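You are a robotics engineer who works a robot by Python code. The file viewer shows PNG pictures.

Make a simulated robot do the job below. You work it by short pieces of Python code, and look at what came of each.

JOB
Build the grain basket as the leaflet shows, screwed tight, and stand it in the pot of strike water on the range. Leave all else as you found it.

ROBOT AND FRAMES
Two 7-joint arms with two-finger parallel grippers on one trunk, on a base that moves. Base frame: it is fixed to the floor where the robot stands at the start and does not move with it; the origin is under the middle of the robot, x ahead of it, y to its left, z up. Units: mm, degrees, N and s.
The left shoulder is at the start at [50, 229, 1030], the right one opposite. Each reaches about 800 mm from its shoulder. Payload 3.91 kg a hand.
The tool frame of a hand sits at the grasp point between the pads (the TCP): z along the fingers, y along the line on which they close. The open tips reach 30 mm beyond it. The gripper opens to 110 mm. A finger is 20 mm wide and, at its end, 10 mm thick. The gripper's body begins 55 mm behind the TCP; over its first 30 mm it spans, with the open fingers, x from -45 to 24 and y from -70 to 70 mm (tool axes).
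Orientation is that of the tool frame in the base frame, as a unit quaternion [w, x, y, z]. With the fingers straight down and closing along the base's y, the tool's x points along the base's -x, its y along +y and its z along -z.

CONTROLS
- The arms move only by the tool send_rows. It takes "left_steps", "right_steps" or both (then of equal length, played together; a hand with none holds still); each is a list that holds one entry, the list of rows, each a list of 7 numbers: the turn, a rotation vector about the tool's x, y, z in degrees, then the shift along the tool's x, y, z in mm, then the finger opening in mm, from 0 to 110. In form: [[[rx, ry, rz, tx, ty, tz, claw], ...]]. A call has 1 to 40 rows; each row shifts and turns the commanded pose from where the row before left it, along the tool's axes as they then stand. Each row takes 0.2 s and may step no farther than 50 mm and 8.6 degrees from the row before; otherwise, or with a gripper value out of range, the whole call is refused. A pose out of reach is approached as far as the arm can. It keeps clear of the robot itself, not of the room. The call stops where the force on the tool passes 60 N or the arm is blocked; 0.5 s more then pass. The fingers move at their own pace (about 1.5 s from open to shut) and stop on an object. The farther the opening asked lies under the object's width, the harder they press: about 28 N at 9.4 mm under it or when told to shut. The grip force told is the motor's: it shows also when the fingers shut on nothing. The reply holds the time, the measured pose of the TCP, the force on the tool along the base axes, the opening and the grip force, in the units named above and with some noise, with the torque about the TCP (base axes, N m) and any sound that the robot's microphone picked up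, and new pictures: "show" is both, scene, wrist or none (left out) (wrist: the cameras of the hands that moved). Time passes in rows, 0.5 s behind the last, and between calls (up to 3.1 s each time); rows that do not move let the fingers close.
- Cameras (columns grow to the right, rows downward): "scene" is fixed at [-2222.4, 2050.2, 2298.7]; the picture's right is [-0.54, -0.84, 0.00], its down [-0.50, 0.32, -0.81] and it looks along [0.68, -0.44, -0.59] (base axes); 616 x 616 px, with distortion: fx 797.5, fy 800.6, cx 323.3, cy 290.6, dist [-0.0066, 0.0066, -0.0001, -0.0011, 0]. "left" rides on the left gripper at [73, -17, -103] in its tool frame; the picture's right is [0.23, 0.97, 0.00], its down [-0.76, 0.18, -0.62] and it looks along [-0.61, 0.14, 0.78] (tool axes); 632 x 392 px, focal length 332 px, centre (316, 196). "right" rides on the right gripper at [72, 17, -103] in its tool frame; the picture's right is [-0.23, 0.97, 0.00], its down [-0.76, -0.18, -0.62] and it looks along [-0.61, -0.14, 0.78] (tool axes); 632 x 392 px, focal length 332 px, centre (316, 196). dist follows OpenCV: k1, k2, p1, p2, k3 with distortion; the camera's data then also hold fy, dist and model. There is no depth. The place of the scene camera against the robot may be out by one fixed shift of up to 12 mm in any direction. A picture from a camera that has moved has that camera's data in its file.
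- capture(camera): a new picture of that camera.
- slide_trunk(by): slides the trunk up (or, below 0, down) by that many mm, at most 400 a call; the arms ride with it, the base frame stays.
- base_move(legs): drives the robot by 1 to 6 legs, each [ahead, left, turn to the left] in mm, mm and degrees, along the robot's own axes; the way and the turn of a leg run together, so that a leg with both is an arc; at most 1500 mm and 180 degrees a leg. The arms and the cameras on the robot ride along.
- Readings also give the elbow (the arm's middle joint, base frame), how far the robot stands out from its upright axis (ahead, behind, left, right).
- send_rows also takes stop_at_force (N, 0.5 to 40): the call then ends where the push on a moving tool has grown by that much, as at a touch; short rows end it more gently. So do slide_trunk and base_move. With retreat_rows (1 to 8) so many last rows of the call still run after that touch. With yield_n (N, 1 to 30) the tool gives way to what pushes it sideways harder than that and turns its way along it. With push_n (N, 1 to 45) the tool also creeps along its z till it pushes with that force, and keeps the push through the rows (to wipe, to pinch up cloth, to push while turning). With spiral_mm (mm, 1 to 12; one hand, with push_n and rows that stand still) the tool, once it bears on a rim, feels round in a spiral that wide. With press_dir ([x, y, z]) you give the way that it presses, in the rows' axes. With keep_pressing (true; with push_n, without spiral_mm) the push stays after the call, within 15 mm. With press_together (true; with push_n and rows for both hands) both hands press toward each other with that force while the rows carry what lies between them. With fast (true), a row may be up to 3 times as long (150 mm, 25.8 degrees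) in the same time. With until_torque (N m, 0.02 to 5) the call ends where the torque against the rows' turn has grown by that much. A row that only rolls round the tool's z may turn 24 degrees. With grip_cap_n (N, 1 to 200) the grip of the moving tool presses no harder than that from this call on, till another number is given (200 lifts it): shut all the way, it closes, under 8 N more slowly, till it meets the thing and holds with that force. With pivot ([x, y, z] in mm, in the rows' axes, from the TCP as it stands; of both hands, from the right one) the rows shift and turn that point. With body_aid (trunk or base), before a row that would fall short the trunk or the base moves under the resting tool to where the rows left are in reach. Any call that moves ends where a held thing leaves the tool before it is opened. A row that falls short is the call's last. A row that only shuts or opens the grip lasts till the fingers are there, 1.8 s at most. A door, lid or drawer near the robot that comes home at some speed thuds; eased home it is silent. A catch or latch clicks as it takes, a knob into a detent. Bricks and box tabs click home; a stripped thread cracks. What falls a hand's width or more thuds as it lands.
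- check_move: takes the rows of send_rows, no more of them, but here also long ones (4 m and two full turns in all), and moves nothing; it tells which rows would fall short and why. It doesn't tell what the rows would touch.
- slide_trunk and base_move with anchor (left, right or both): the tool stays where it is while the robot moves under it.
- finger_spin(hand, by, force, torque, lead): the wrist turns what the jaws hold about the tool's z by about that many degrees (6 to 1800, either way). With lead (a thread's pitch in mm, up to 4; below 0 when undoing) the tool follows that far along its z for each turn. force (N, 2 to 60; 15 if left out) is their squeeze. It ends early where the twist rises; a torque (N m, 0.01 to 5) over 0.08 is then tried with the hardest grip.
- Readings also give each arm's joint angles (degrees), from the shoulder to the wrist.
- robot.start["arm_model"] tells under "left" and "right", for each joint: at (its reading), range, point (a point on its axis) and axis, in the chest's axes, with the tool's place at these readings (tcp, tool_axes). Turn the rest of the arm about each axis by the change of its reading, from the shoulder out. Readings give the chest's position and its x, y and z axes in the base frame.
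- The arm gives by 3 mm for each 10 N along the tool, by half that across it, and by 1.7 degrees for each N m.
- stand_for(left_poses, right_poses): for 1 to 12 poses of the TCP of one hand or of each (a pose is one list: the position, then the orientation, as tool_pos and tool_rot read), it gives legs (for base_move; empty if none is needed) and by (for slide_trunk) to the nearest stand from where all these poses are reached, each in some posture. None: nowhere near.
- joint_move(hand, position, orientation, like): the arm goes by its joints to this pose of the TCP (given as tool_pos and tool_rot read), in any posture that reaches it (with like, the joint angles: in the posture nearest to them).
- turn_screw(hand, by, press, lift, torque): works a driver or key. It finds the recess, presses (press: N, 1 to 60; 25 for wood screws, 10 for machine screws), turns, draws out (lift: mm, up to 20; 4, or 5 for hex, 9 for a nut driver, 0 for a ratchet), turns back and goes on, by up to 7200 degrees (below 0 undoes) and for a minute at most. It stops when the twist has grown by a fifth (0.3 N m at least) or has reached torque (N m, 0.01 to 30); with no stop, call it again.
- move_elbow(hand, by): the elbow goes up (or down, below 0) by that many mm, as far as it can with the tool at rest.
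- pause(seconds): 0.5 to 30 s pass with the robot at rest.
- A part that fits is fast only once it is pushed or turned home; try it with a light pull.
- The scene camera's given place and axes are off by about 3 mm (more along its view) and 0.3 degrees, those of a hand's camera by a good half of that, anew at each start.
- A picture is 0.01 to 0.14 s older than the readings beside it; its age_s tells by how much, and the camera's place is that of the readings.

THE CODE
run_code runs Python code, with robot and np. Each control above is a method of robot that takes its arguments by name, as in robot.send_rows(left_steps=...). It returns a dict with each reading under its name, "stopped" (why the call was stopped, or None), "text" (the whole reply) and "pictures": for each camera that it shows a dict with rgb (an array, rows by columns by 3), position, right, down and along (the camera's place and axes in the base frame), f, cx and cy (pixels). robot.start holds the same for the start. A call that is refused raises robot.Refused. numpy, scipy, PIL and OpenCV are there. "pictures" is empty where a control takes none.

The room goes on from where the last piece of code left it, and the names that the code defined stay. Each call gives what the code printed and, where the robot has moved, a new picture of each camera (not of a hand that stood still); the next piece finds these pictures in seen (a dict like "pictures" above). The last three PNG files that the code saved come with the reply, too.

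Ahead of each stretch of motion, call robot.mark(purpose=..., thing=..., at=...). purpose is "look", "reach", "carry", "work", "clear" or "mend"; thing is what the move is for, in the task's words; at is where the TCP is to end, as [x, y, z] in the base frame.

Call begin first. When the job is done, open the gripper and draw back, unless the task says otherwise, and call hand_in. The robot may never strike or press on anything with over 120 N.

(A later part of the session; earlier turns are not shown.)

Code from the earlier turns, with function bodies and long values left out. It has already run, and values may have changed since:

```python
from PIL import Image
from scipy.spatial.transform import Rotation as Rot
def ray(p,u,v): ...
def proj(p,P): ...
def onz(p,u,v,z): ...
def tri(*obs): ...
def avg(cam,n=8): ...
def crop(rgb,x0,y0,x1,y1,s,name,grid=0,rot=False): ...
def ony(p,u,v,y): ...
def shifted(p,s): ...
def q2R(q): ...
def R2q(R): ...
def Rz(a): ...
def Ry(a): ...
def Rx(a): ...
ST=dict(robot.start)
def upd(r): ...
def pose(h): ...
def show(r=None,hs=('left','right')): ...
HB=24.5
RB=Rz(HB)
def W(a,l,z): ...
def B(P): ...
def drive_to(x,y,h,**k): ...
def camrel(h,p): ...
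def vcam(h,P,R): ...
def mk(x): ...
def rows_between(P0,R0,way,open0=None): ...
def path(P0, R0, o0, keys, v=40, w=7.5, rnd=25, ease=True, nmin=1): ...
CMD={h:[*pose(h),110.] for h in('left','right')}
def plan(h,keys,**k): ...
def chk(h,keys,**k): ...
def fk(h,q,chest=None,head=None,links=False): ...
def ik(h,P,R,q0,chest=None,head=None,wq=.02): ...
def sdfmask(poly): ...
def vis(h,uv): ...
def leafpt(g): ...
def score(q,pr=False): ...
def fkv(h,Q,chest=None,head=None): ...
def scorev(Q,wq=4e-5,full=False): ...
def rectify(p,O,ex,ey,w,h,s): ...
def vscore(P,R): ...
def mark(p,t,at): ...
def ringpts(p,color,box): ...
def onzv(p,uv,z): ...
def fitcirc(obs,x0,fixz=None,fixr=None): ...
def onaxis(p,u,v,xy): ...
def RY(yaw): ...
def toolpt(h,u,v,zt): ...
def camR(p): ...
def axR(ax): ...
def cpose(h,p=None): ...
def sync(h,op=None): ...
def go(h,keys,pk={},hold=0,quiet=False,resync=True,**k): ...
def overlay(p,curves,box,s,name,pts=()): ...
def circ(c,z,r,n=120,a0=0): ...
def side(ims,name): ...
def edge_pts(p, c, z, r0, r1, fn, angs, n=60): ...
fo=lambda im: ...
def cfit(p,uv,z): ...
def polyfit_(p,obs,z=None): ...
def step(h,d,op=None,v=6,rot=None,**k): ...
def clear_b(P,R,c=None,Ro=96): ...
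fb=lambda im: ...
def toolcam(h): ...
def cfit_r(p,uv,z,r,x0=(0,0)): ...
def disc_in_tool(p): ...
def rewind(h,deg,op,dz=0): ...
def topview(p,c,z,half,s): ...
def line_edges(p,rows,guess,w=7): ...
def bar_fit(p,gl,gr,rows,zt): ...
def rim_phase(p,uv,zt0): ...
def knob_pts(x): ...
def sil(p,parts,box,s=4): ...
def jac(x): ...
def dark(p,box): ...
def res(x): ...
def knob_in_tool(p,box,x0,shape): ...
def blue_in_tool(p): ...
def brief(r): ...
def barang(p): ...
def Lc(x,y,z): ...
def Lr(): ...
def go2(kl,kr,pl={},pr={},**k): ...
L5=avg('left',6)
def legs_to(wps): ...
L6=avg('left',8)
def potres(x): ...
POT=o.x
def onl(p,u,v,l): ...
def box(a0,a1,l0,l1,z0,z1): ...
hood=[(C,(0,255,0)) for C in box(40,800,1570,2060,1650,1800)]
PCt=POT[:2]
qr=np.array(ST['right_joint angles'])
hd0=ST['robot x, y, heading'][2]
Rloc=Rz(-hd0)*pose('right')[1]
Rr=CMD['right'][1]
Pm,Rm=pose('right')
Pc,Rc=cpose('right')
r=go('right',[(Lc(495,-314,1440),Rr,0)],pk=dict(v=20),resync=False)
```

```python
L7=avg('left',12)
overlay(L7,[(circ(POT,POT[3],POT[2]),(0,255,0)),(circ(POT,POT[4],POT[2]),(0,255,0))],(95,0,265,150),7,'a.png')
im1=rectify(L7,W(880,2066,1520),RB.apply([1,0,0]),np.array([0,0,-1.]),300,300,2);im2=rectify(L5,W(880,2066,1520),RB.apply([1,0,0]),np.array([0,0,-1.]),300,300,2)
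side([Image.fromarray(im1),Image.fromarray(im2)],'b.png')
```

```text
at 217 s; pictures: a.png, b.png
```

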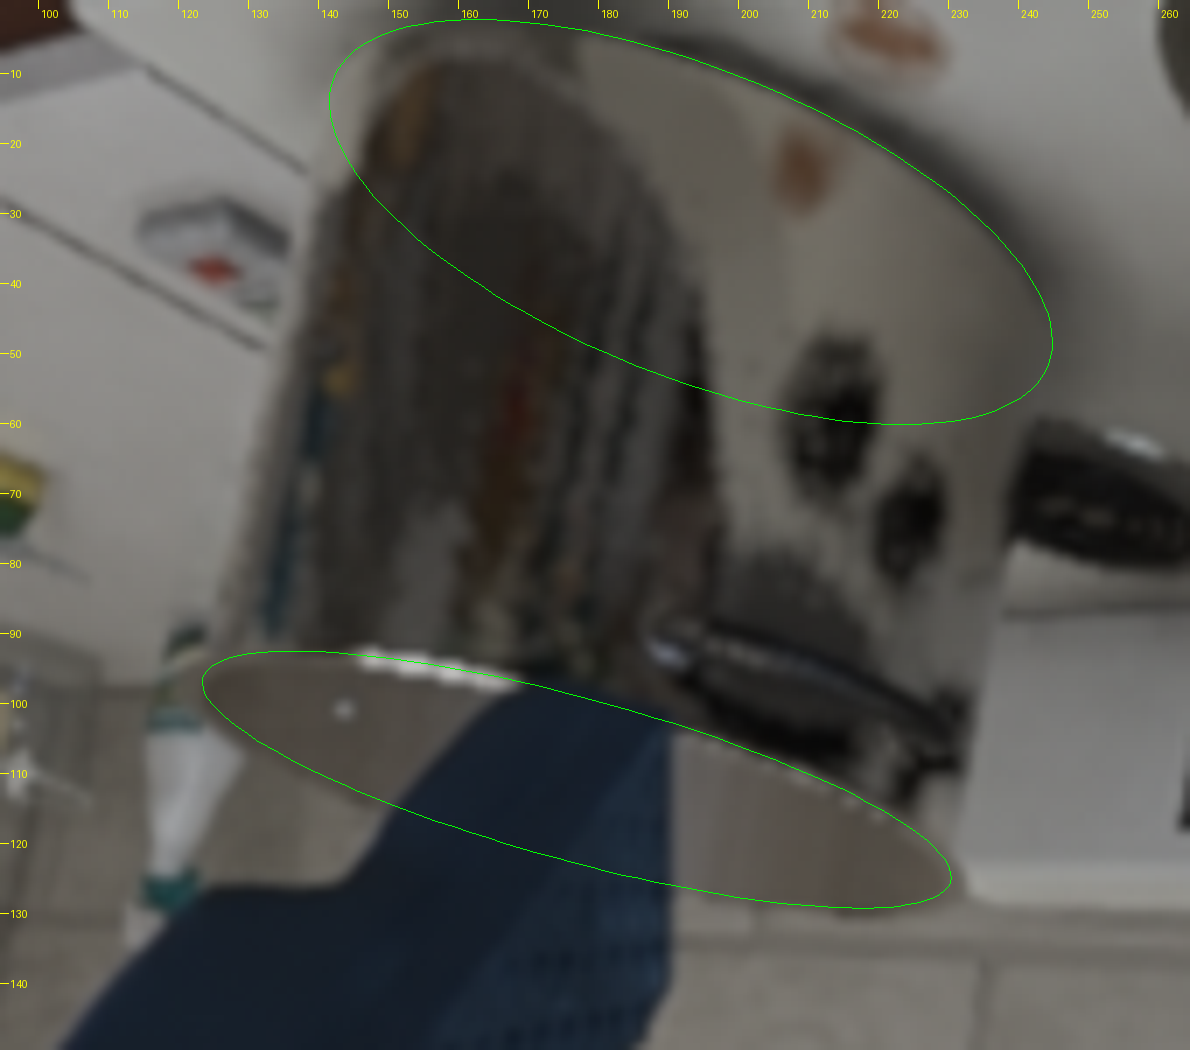

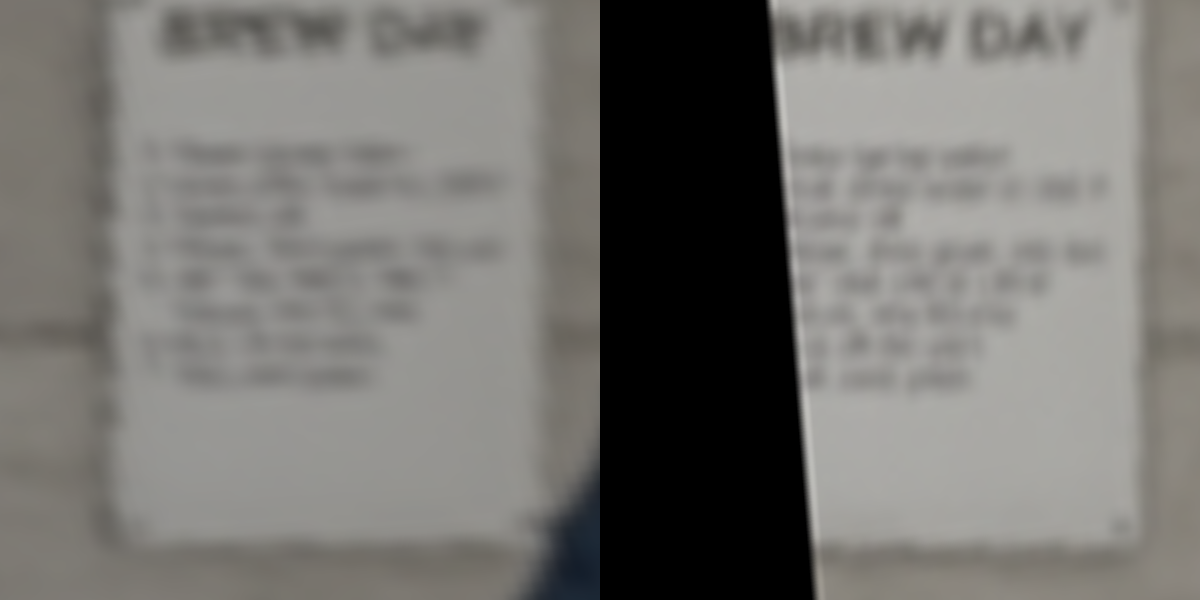

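```python
legs=legs_to([(470,1025,108)])
r=upd(robot.base_move(legs=legs));show(r);print(B(ST['chest position']),B(pose('right')[0]),pose('right')[0][:2]-PCt)
R50=avg('right',6);L8=avg('left',4)
overlay(R50,[(circ(POT,POT[4],POT[2]),(0,255,0))],(0,0,632,300),2,'a.png')
```

```text
[[583.0, -573.0, 43.0]] bench 503.0 sink 459.0
stopped None t 241.7 base [340.4, 1633.6, 134.2] chest [338.4, 1631.1, 1278.1]
left [-182.1 1703.2 1450.4] x [0.359, -0.567, -0.741] z [-0.4, 0.624, -0.671] F [0.3, 1.2, 0.5] T [0.01, 0.01, 0.01] open 109.9 gf 0.0 J [7.8, 120.6, 31.9, 107.5, 117.2, -68.0, 22.0]
right [ 215.7 2204.2 1441.5] x [-0.404, 0.915, 0.006] z [-0.001, 0.006, -1.0] F [-0.1, -0.2, -17.4] T [0.0, 0.0, 0.01] open 47.3 gf 27.6 J [141.6, 29.0, -123.5, 48.7, -54.2, 115.3, 35.0]
  > stops so far: 1
[ 448.7 1026.  1278.1] [ 574.7 1598.4 1441.5] [-40.2 -14.9]
at 242 s; pictures: scene, right, left, a.png
```

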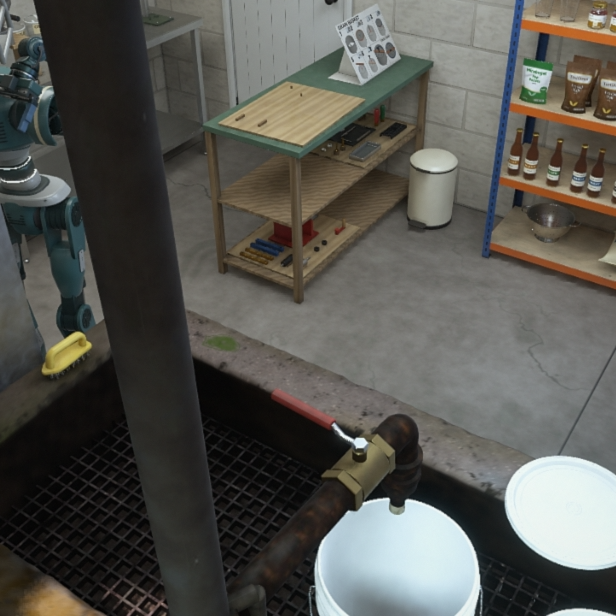

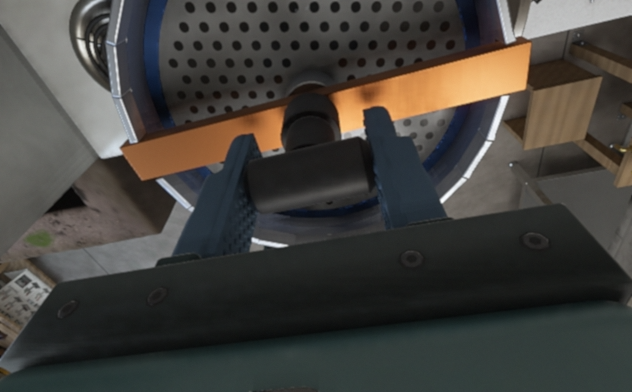

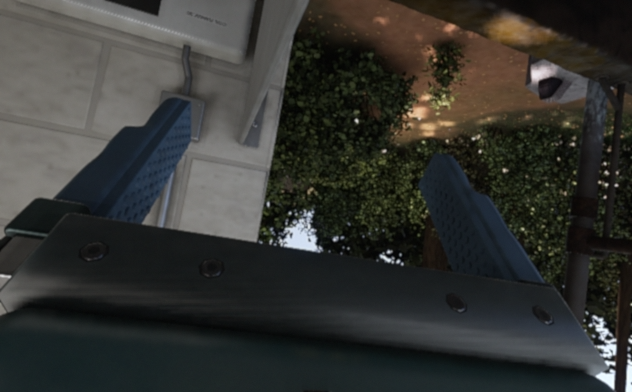

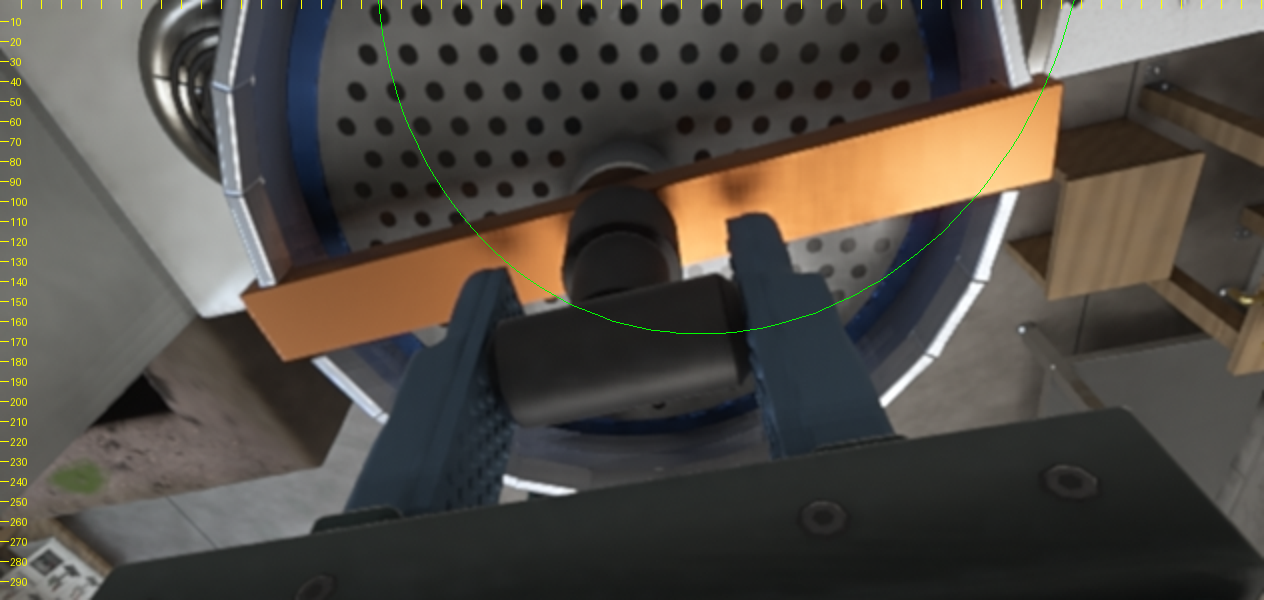

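```python
bp=np.array([(252.3,47),(258,38.5),(272,35),(290,36),(305,41.5),(316,49),(258,56),(270,64.5),(285,70),(300,72),(312,70.5)])
for z in(905,912): print(z,cfit(L6,bp,z))
bc=cfit(L6,bp,912)[0]
cur=[(circ(POT,POT[4],POT[2]),(0,255,0)),(circ(bc,912,bc[2]),(255,0,0))]
side([overlay(R50,cur,(40,0,150,180),5,None),overlay(R50,cur,(480,0,560,100),9,None)],'a.png')
print('range corner',B(onz(R50,101,158,905)),'shield',B(onz(R50,96,159,905)))
```

```text
905 (array([ -93.2, 2073.3,   97.4]), 0.42656512423846493)
912 (array([ -96.3, 2059.3,   95.8]), 0.42084848990781154)
range corner [  29.2 1402.6  905. ] shield [  16.6 1403.   905. ]
at 242 s; pictures: a.png
```

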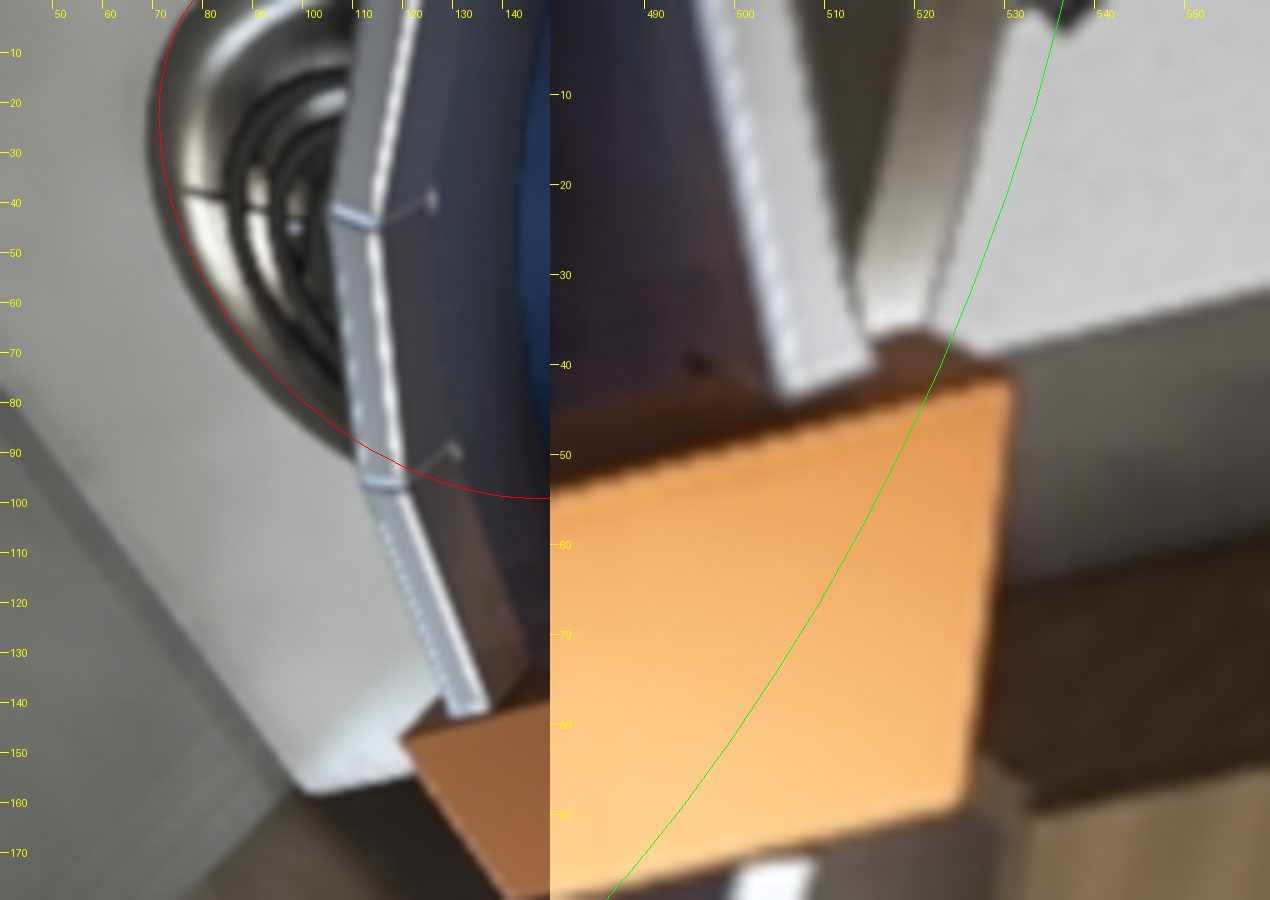

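```python
PT=np.array([*PCt,0])+RB.apply([-5,-2,0])
Pm,Rm=pose('right');Pc,Rc=cpose('right',R50);Rm=Rot.concatenate([Rm,Rc]).mean();CMD['right']=[(Pm+Pc)/2,Rm,0]
zz=Rm.apply([0,0,1]);Rv=Rot.from_rotvec(np.cross(zz,[0,0,-1]))*Rm
mark('carry','grain basket',PT+[0,0,1131])
chk('right',[(PT+[0,0,1425],Rv,0),(PT+[0,0,1120],Rv,0)],v=14,rnd=15)
r=go('right',[(PT+[0,0,1425],Rv,0),(PT+[0,0,1330],Rv,0)],pk=dict(v=13,rnd=15),resync=False,hold=2)
R51=avg('right',4);overlay(R51,[(circ(PT,POT[4],160),(0,255,0))],(0,0,632,300),2,'a.png')
```

```text
26 every row is in reach
stopped None t 245.3 base [340.4, 1633.5, 134.2] chest [337.5, 1632.4, 1280.6]
right [ 252.5 2216.3 1331.9] x [-0.404, 0.915, -0.002] z [0.004, -0.001, -1.0] F [0.5, -0.5, -16.3] T [0.02, -0.04, 0.01] open 47.3 gf 27.9 J [141.1, 46.3, -126.1, 76.2, -59.2, 102.2, 42.8]
  > right joints allow a turn about the tool's z of: [130.0, -220.0]
  > stops so far: 1
  P [ 252.5 2217.6 1330.5] B [ 613.8 1595.3 1330.5] err [0.3 2.3 0.5] [-0.04, -0.0, -0.08]
at 245 s; pictures: scene, right, a.png
```

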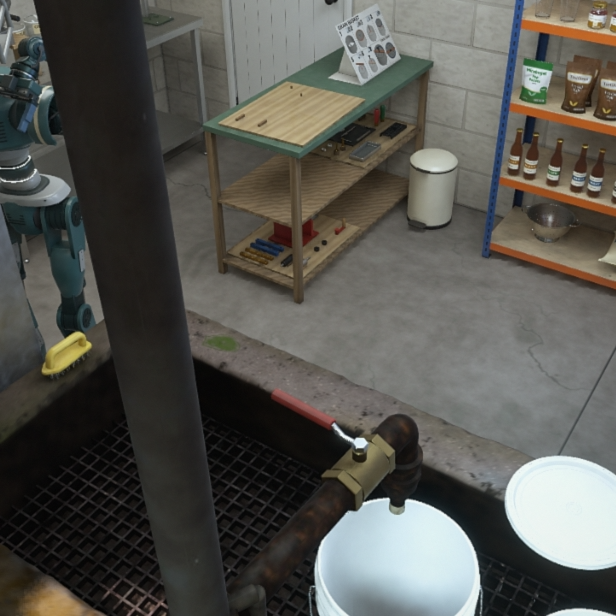

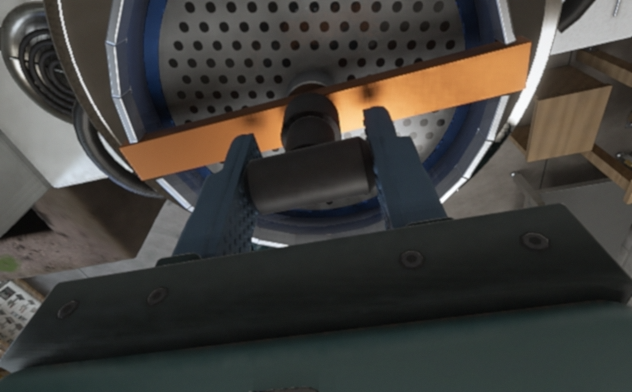

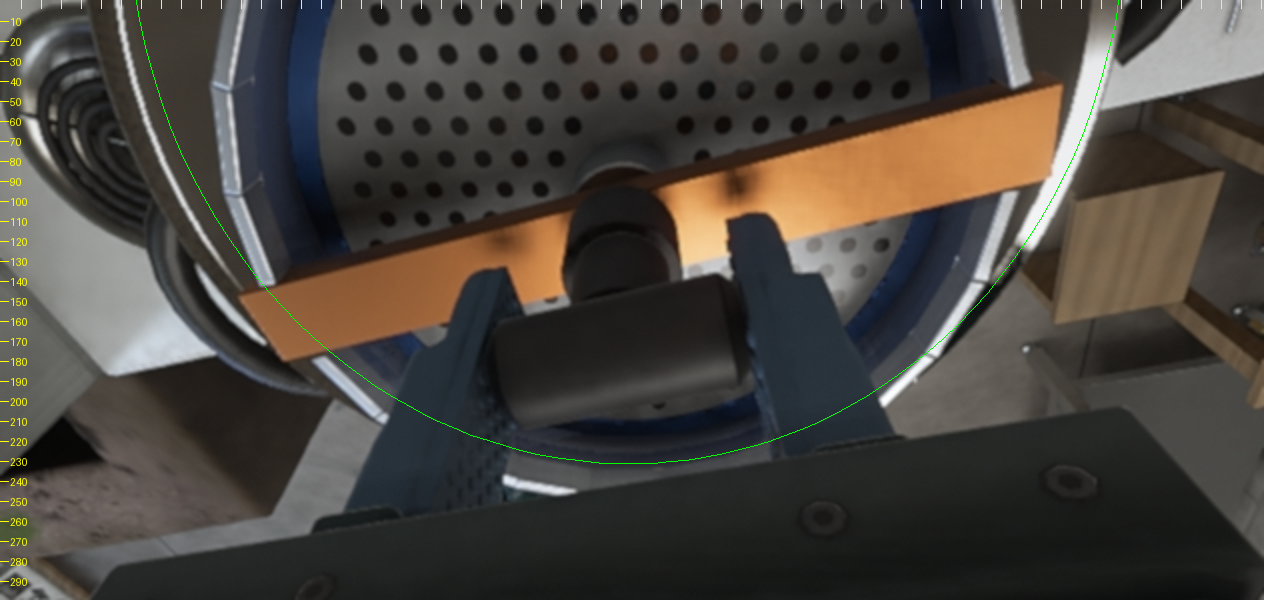

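```python
rp=np.array([(44.5,2),(55,55),(72,102),(162,198),(560,2),(551,55),(532,102),(510,135),(475,172)],float)
x,e_=cfit(R51,rp,1194);print(x,e_,x[:2]-pose('right')[0][:2])
P,R,o=CMD['right'];d=np.clip(x[:2]-.5*(pose('right')[0][:2]+cpose('right',R51)[0][:2]),-12,12)
Q=P+[d[0],d[1],0]
r=go('right',[(Q+[0,0,-40],R,0),(Q+[0,0,-170],R,0)],pk=dict(v=9,rnd=8),resync=False,hold=2)
R52=avg('right',4)
```

```text
[ 246.  2204.9  171.1] 1.5714079456977856 [ -6.5 -11.4]
stopped None t 249.9 base [340.4, 1633.5, 134.2] chest [338.9, 1632.6, 1278.3]
right [ 248.2 2203.  1159.8] x [-0.404, 0.915, -0.002] z [0.004, -0.001, -1.0] F [-0.5, -0.3, -14.9] T [-0.02, -0.04, 0.01] open 47.3 gf 27.6 J [124.7, 56.4, -124.5, 95.2, -72.1, 84.2, 52.7]
  > right joints allow a turn about the tool's z of: [120.0, -220.0]
  > stops so far: 1
  P [ 245.6 2204.8 1160.1] B [ 602.2 1586.5 1160.1] err [-0.1  1.5  0.1] [-0.06, -0.06, -0.0]
at 250 s; pictures: scene, right
```

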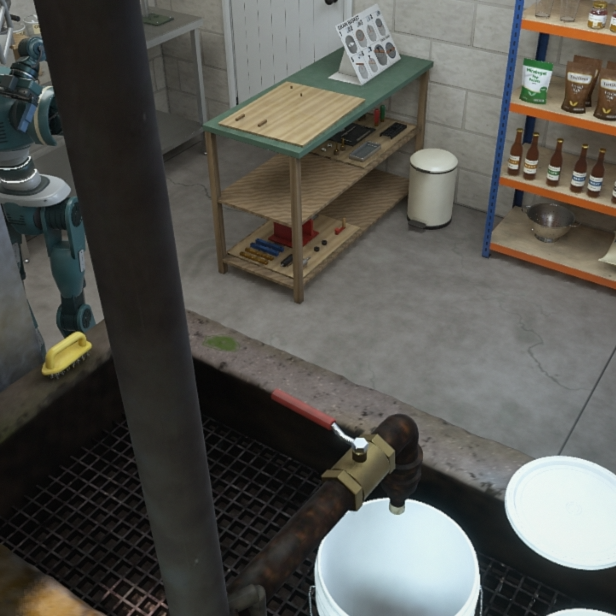

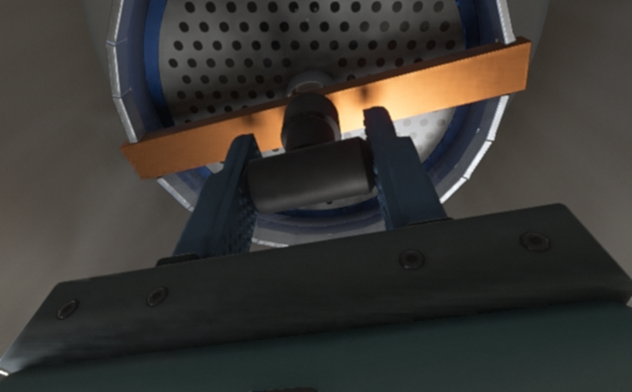

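```python
r=step('right',[0,0,-55],v=3,stop_at_force=11)
r=upd(robot.pause(seconds=0.6));show(r,('right',))
```

```text
stopped stopped in row 12 (right hand): the force on the tool changed by as much as was asked; the commanded pose now lies on the row's line, as far along as the tool got t 252.9 base [340.4, 1633.6, 134.2] chest [338.0, 1631.7, 1278.6]
right [ 247.3 2203.1 1137.4] x [-0.404, 0.915, -0.001] z [0.006, 0.001, -1.0] F [0.6, -0.4, -11.6] T [0.07, -0.01, 0.0] open 47.3 gf 27.7 J [119.9, 57.4, -121.8, 95.9, -75.2, 82.9, 53.6]
  > right joints allow a turn about the tool's z of: [120.0, -220.0]
  > stops so far: 1
  > stopped in row 12 (right hand): the force on the tool changed by as much as was asked; the commanded pose now lies on the row's line, as far along as the tool got
  P [ 245.9 2203.2 1136.3] B [ 601.7 1585.  1136.3] err [ 0.2 -0.1 31.3] [0.07, -0.01, -0.06]
stopped None t 253.5 base [340.4, 1633.5, 134.2] chest [338.0, 1631.7, 1278.7]
right [ 247.2 2203.6 1137.6] x [-0.403, 0.915, -0.001] z [0.003, 0.001, -1.0] F [0.1, -1.1, -10.3] T [-0.01, -0.02, -0.03] open 47.3 gf 27.1 J [119.9, 57.4, -121.8, 95.6, -75.0, 82.9, 53.5]
  > stops so far: 1
at 254 s; pictures: scene, right
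```

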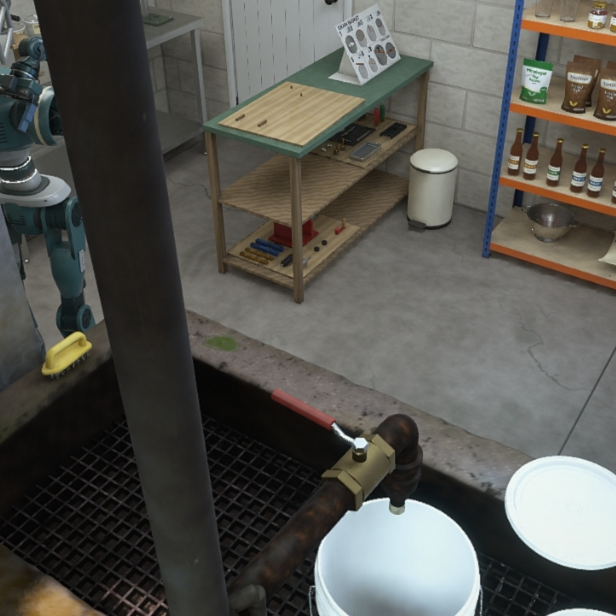

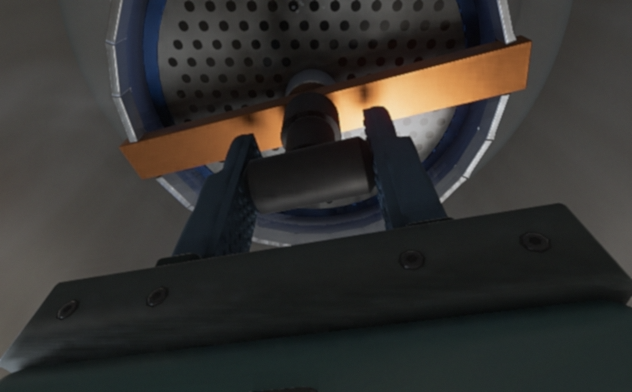

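```python
r=upd(robot.send_rows(right_steps=[[[0,0,0,0,0,1.5,0],[0,0,0,0,0,1.5,0],[0,0,0,0,0,0,0],[0,0,0,0,0,0,0],[0,0,0,0,0,0,0]]]));show(r,('right',))
R53=avg('right',4)
```

```text
stopped None t 254.6 base [340.4, 1633.5, 134.2] chest [338.7, 1629.4, 1279.2]
right [ 247.3 2202.7 1137.2] x [-0.401, 0.916, 0.002] z [0.005, 0.004, -1.0] F [0.3, -4.2, -6.5] T [0.08, -0.13, -0.03] open 47.3 gf 27.8 J [119.8, 57.4, -121.8, 95.9, -75.3, 82.8, 53.8]
  > right joints allow a turn about the tool's z of: [120.0, -220.0]
  > stops so far: 1
at 255 s; pictures: scene
```

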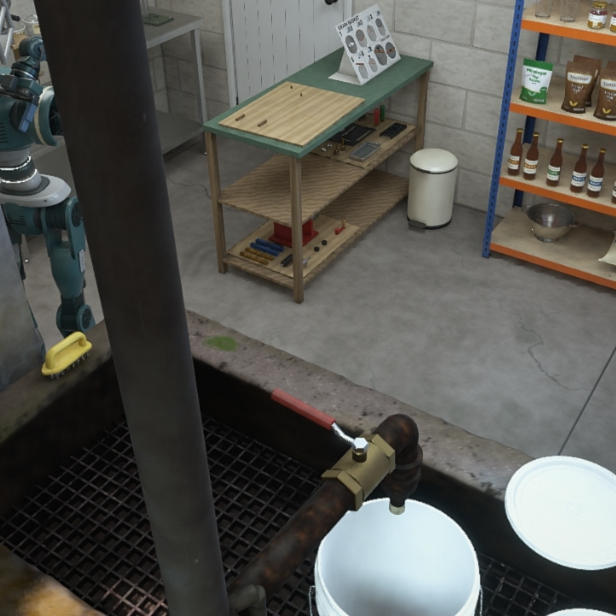

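```python
r=upd(robot.send_rows(right_steps=[[[0,0,0,-1.5,-.4,1.3,0],[0,0,0,-1.5,-.4,1.3,0],[0,0,0,0,0,0,0],[0,0,0,0,0,0,0],[0,0,0,0,0,0,0]]]));show(r,('right',))
R54=avg('right',4)
```

```text
stopped None t 255.7 base [340.4, 1633.6, 134.2] chest [338.6, 1629.8, 1279.0]
right [ 247.3 2201.5 1134.9] x [-0.401, 0.916, 0.004] z [0.004, 0.007, -1.0] F [-0.2, 4.3, 0.0] T [0.02, -0.16, -0.02] open 47.3 gf 27.7 J [119.9, 57.5, -121.7, 96.2, -75.5, 82.8, 54.0]
  > right joints allow a turn about the tool's z of: [120.0, -220.0]
  > stops so far: 1
at 256 s; pictures: scene
```

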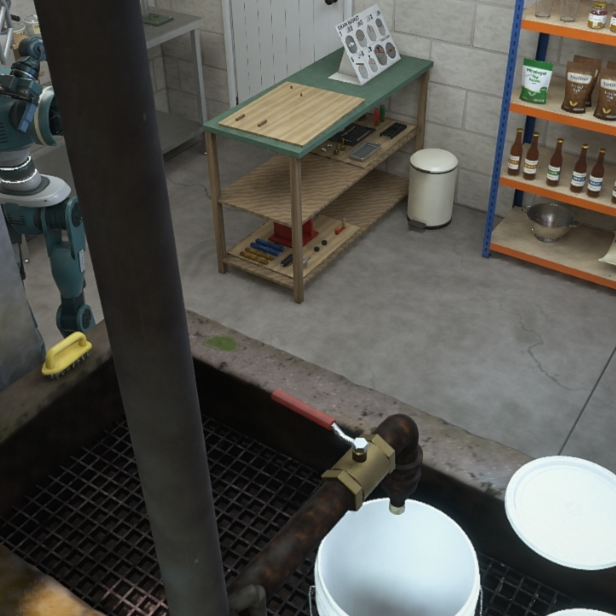

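```python
mark('clear','grain basket',[247,2202,1340])
r=upd(robot.send_rows(right_steps=[[[0,0,0,0.6,0,0,72]]]))
Pm,Rm=pose('right');Pc,Rc=cpose('right');Rm=Rot.concatenate([Rm,Rc]).mean();P0=(Pm+Pc)/2;CMD['right']=[P0,Rm,72]
r=go('right',[(P0+[0,0,60],Rm,80),(P0+[0,0,205],Rm,110)],pk=dict(v=30),resync=False)
R55=avg('right',8);crop(R55['rgb'],100,0,540,240,3,'a.png',20)
```

```text
stopped None t 260.0 base [340.4, 1633.5, 134.2] chest [338.6, 1629.7, 1276.5]
right [ 247.9 2202.2 1333.4] x [-0.404, 0.915, 0.003] z [-0.001, 0.003, -1.0] F [-0.2, 0.1, -0.1] T [0.0, 0.0, 0.01] open 107.8 gf 0.1 J [134.4, 48.6, -112.5, 77.7, -64.9, 107.6, 47.9]
  > right joints allow a turn about the tool's z of: [130.0, -220.0]
  > stops so far: 1
  P [ 245.8 2202.9 1332.8] B [ 601.6 1584.7 1332.8] err [-1.1  0.7 -0.5] [-0.05, 0.27, 0.05]
at 260 s; pictures: scene, right, a.png
```

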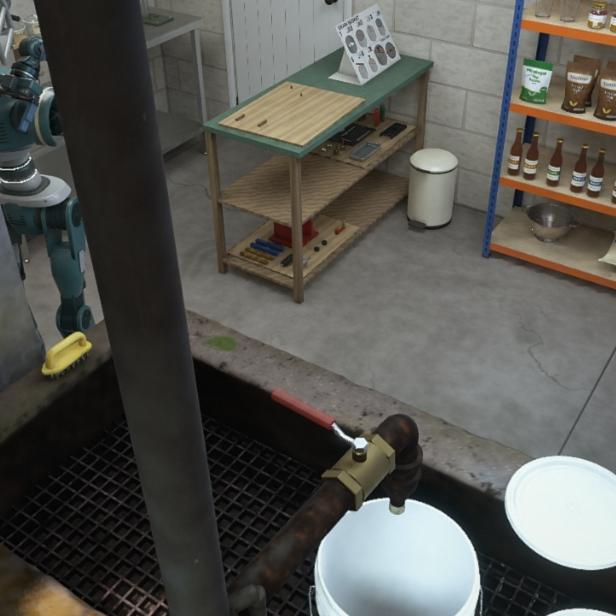

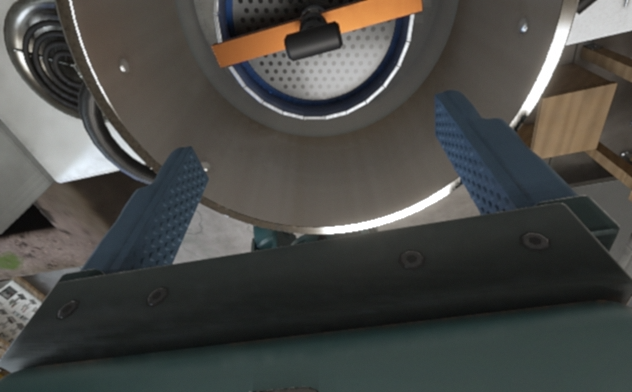

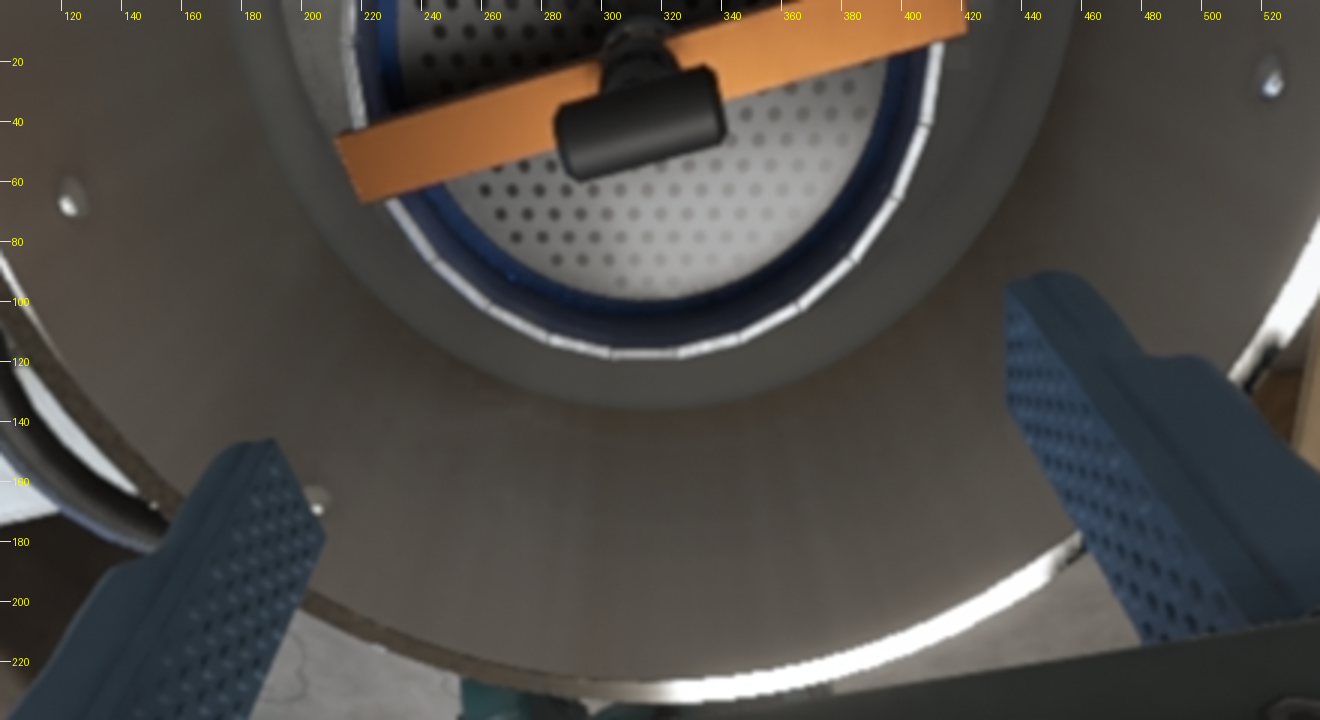

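```python
P,R,o=CMD['right']
opts=[Lc(270,-330,1320),Lc(290,-280,1310),Lc(300,-230,1300),Lc(320,-200,1300)]
for Q in opts:
    rows,w=plan('right',[(Q,R,110)],v=35);t=robot.check_move(right_steps=[rows])['text'];print(B(Q),np.linalg.norm(Q[:2]-P[:2]).round(),t[:120])
    if t.startswith('every'):
        mark('clear','grain basket',Q);r=go('right',[(Q,R,110)],pk=dict(v=35),resync=False);break
```

```text
[ 671.2 1392.8 1320. ] 203.0 every row is in reach
stopped None t 261.9 base [340.4, 1633.5, 134.2] chest [338.2, 1629.8, 1280.7]
right [ 389.  2057.1 1319.5] x [-0.404, 0.915, 0.006] z [-0.001, 0.006, -1.0] F [-0.3, 0.6, 0.3] T [0.02, 0.0, 0.02] open 107.8 gf 0.0 J [167.2, 75.1, -124.4, 121.2, -52.6, 115.2, 69.5]
  > right joints allow a turn about the tool's z of: [100.0, -240.0]
  > stops so far: 1
  P [ 388. 2058. 1319.] B [ 670.9 1393.9 1319. ] err [-0.7  0.9 -1. ] [0.06, 0.32, 0.05]
at 262 s; pictures: scene, right
```

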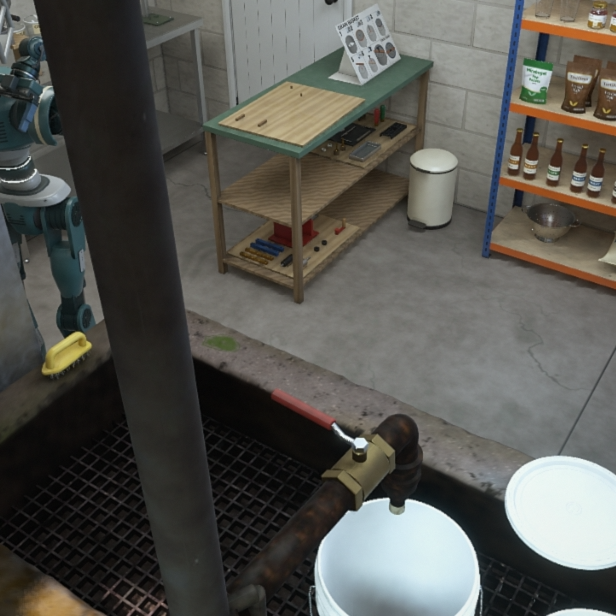

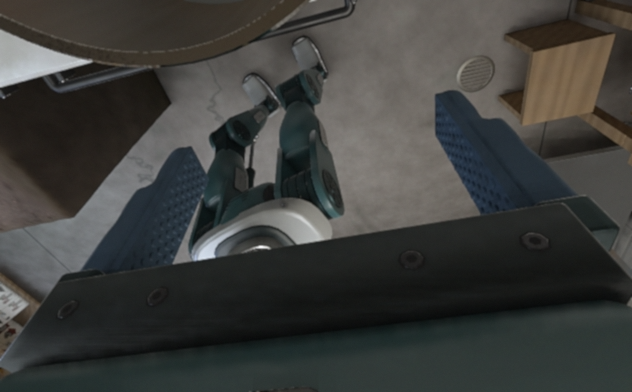

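Request:
hand_in()

```text
Handed in.
```

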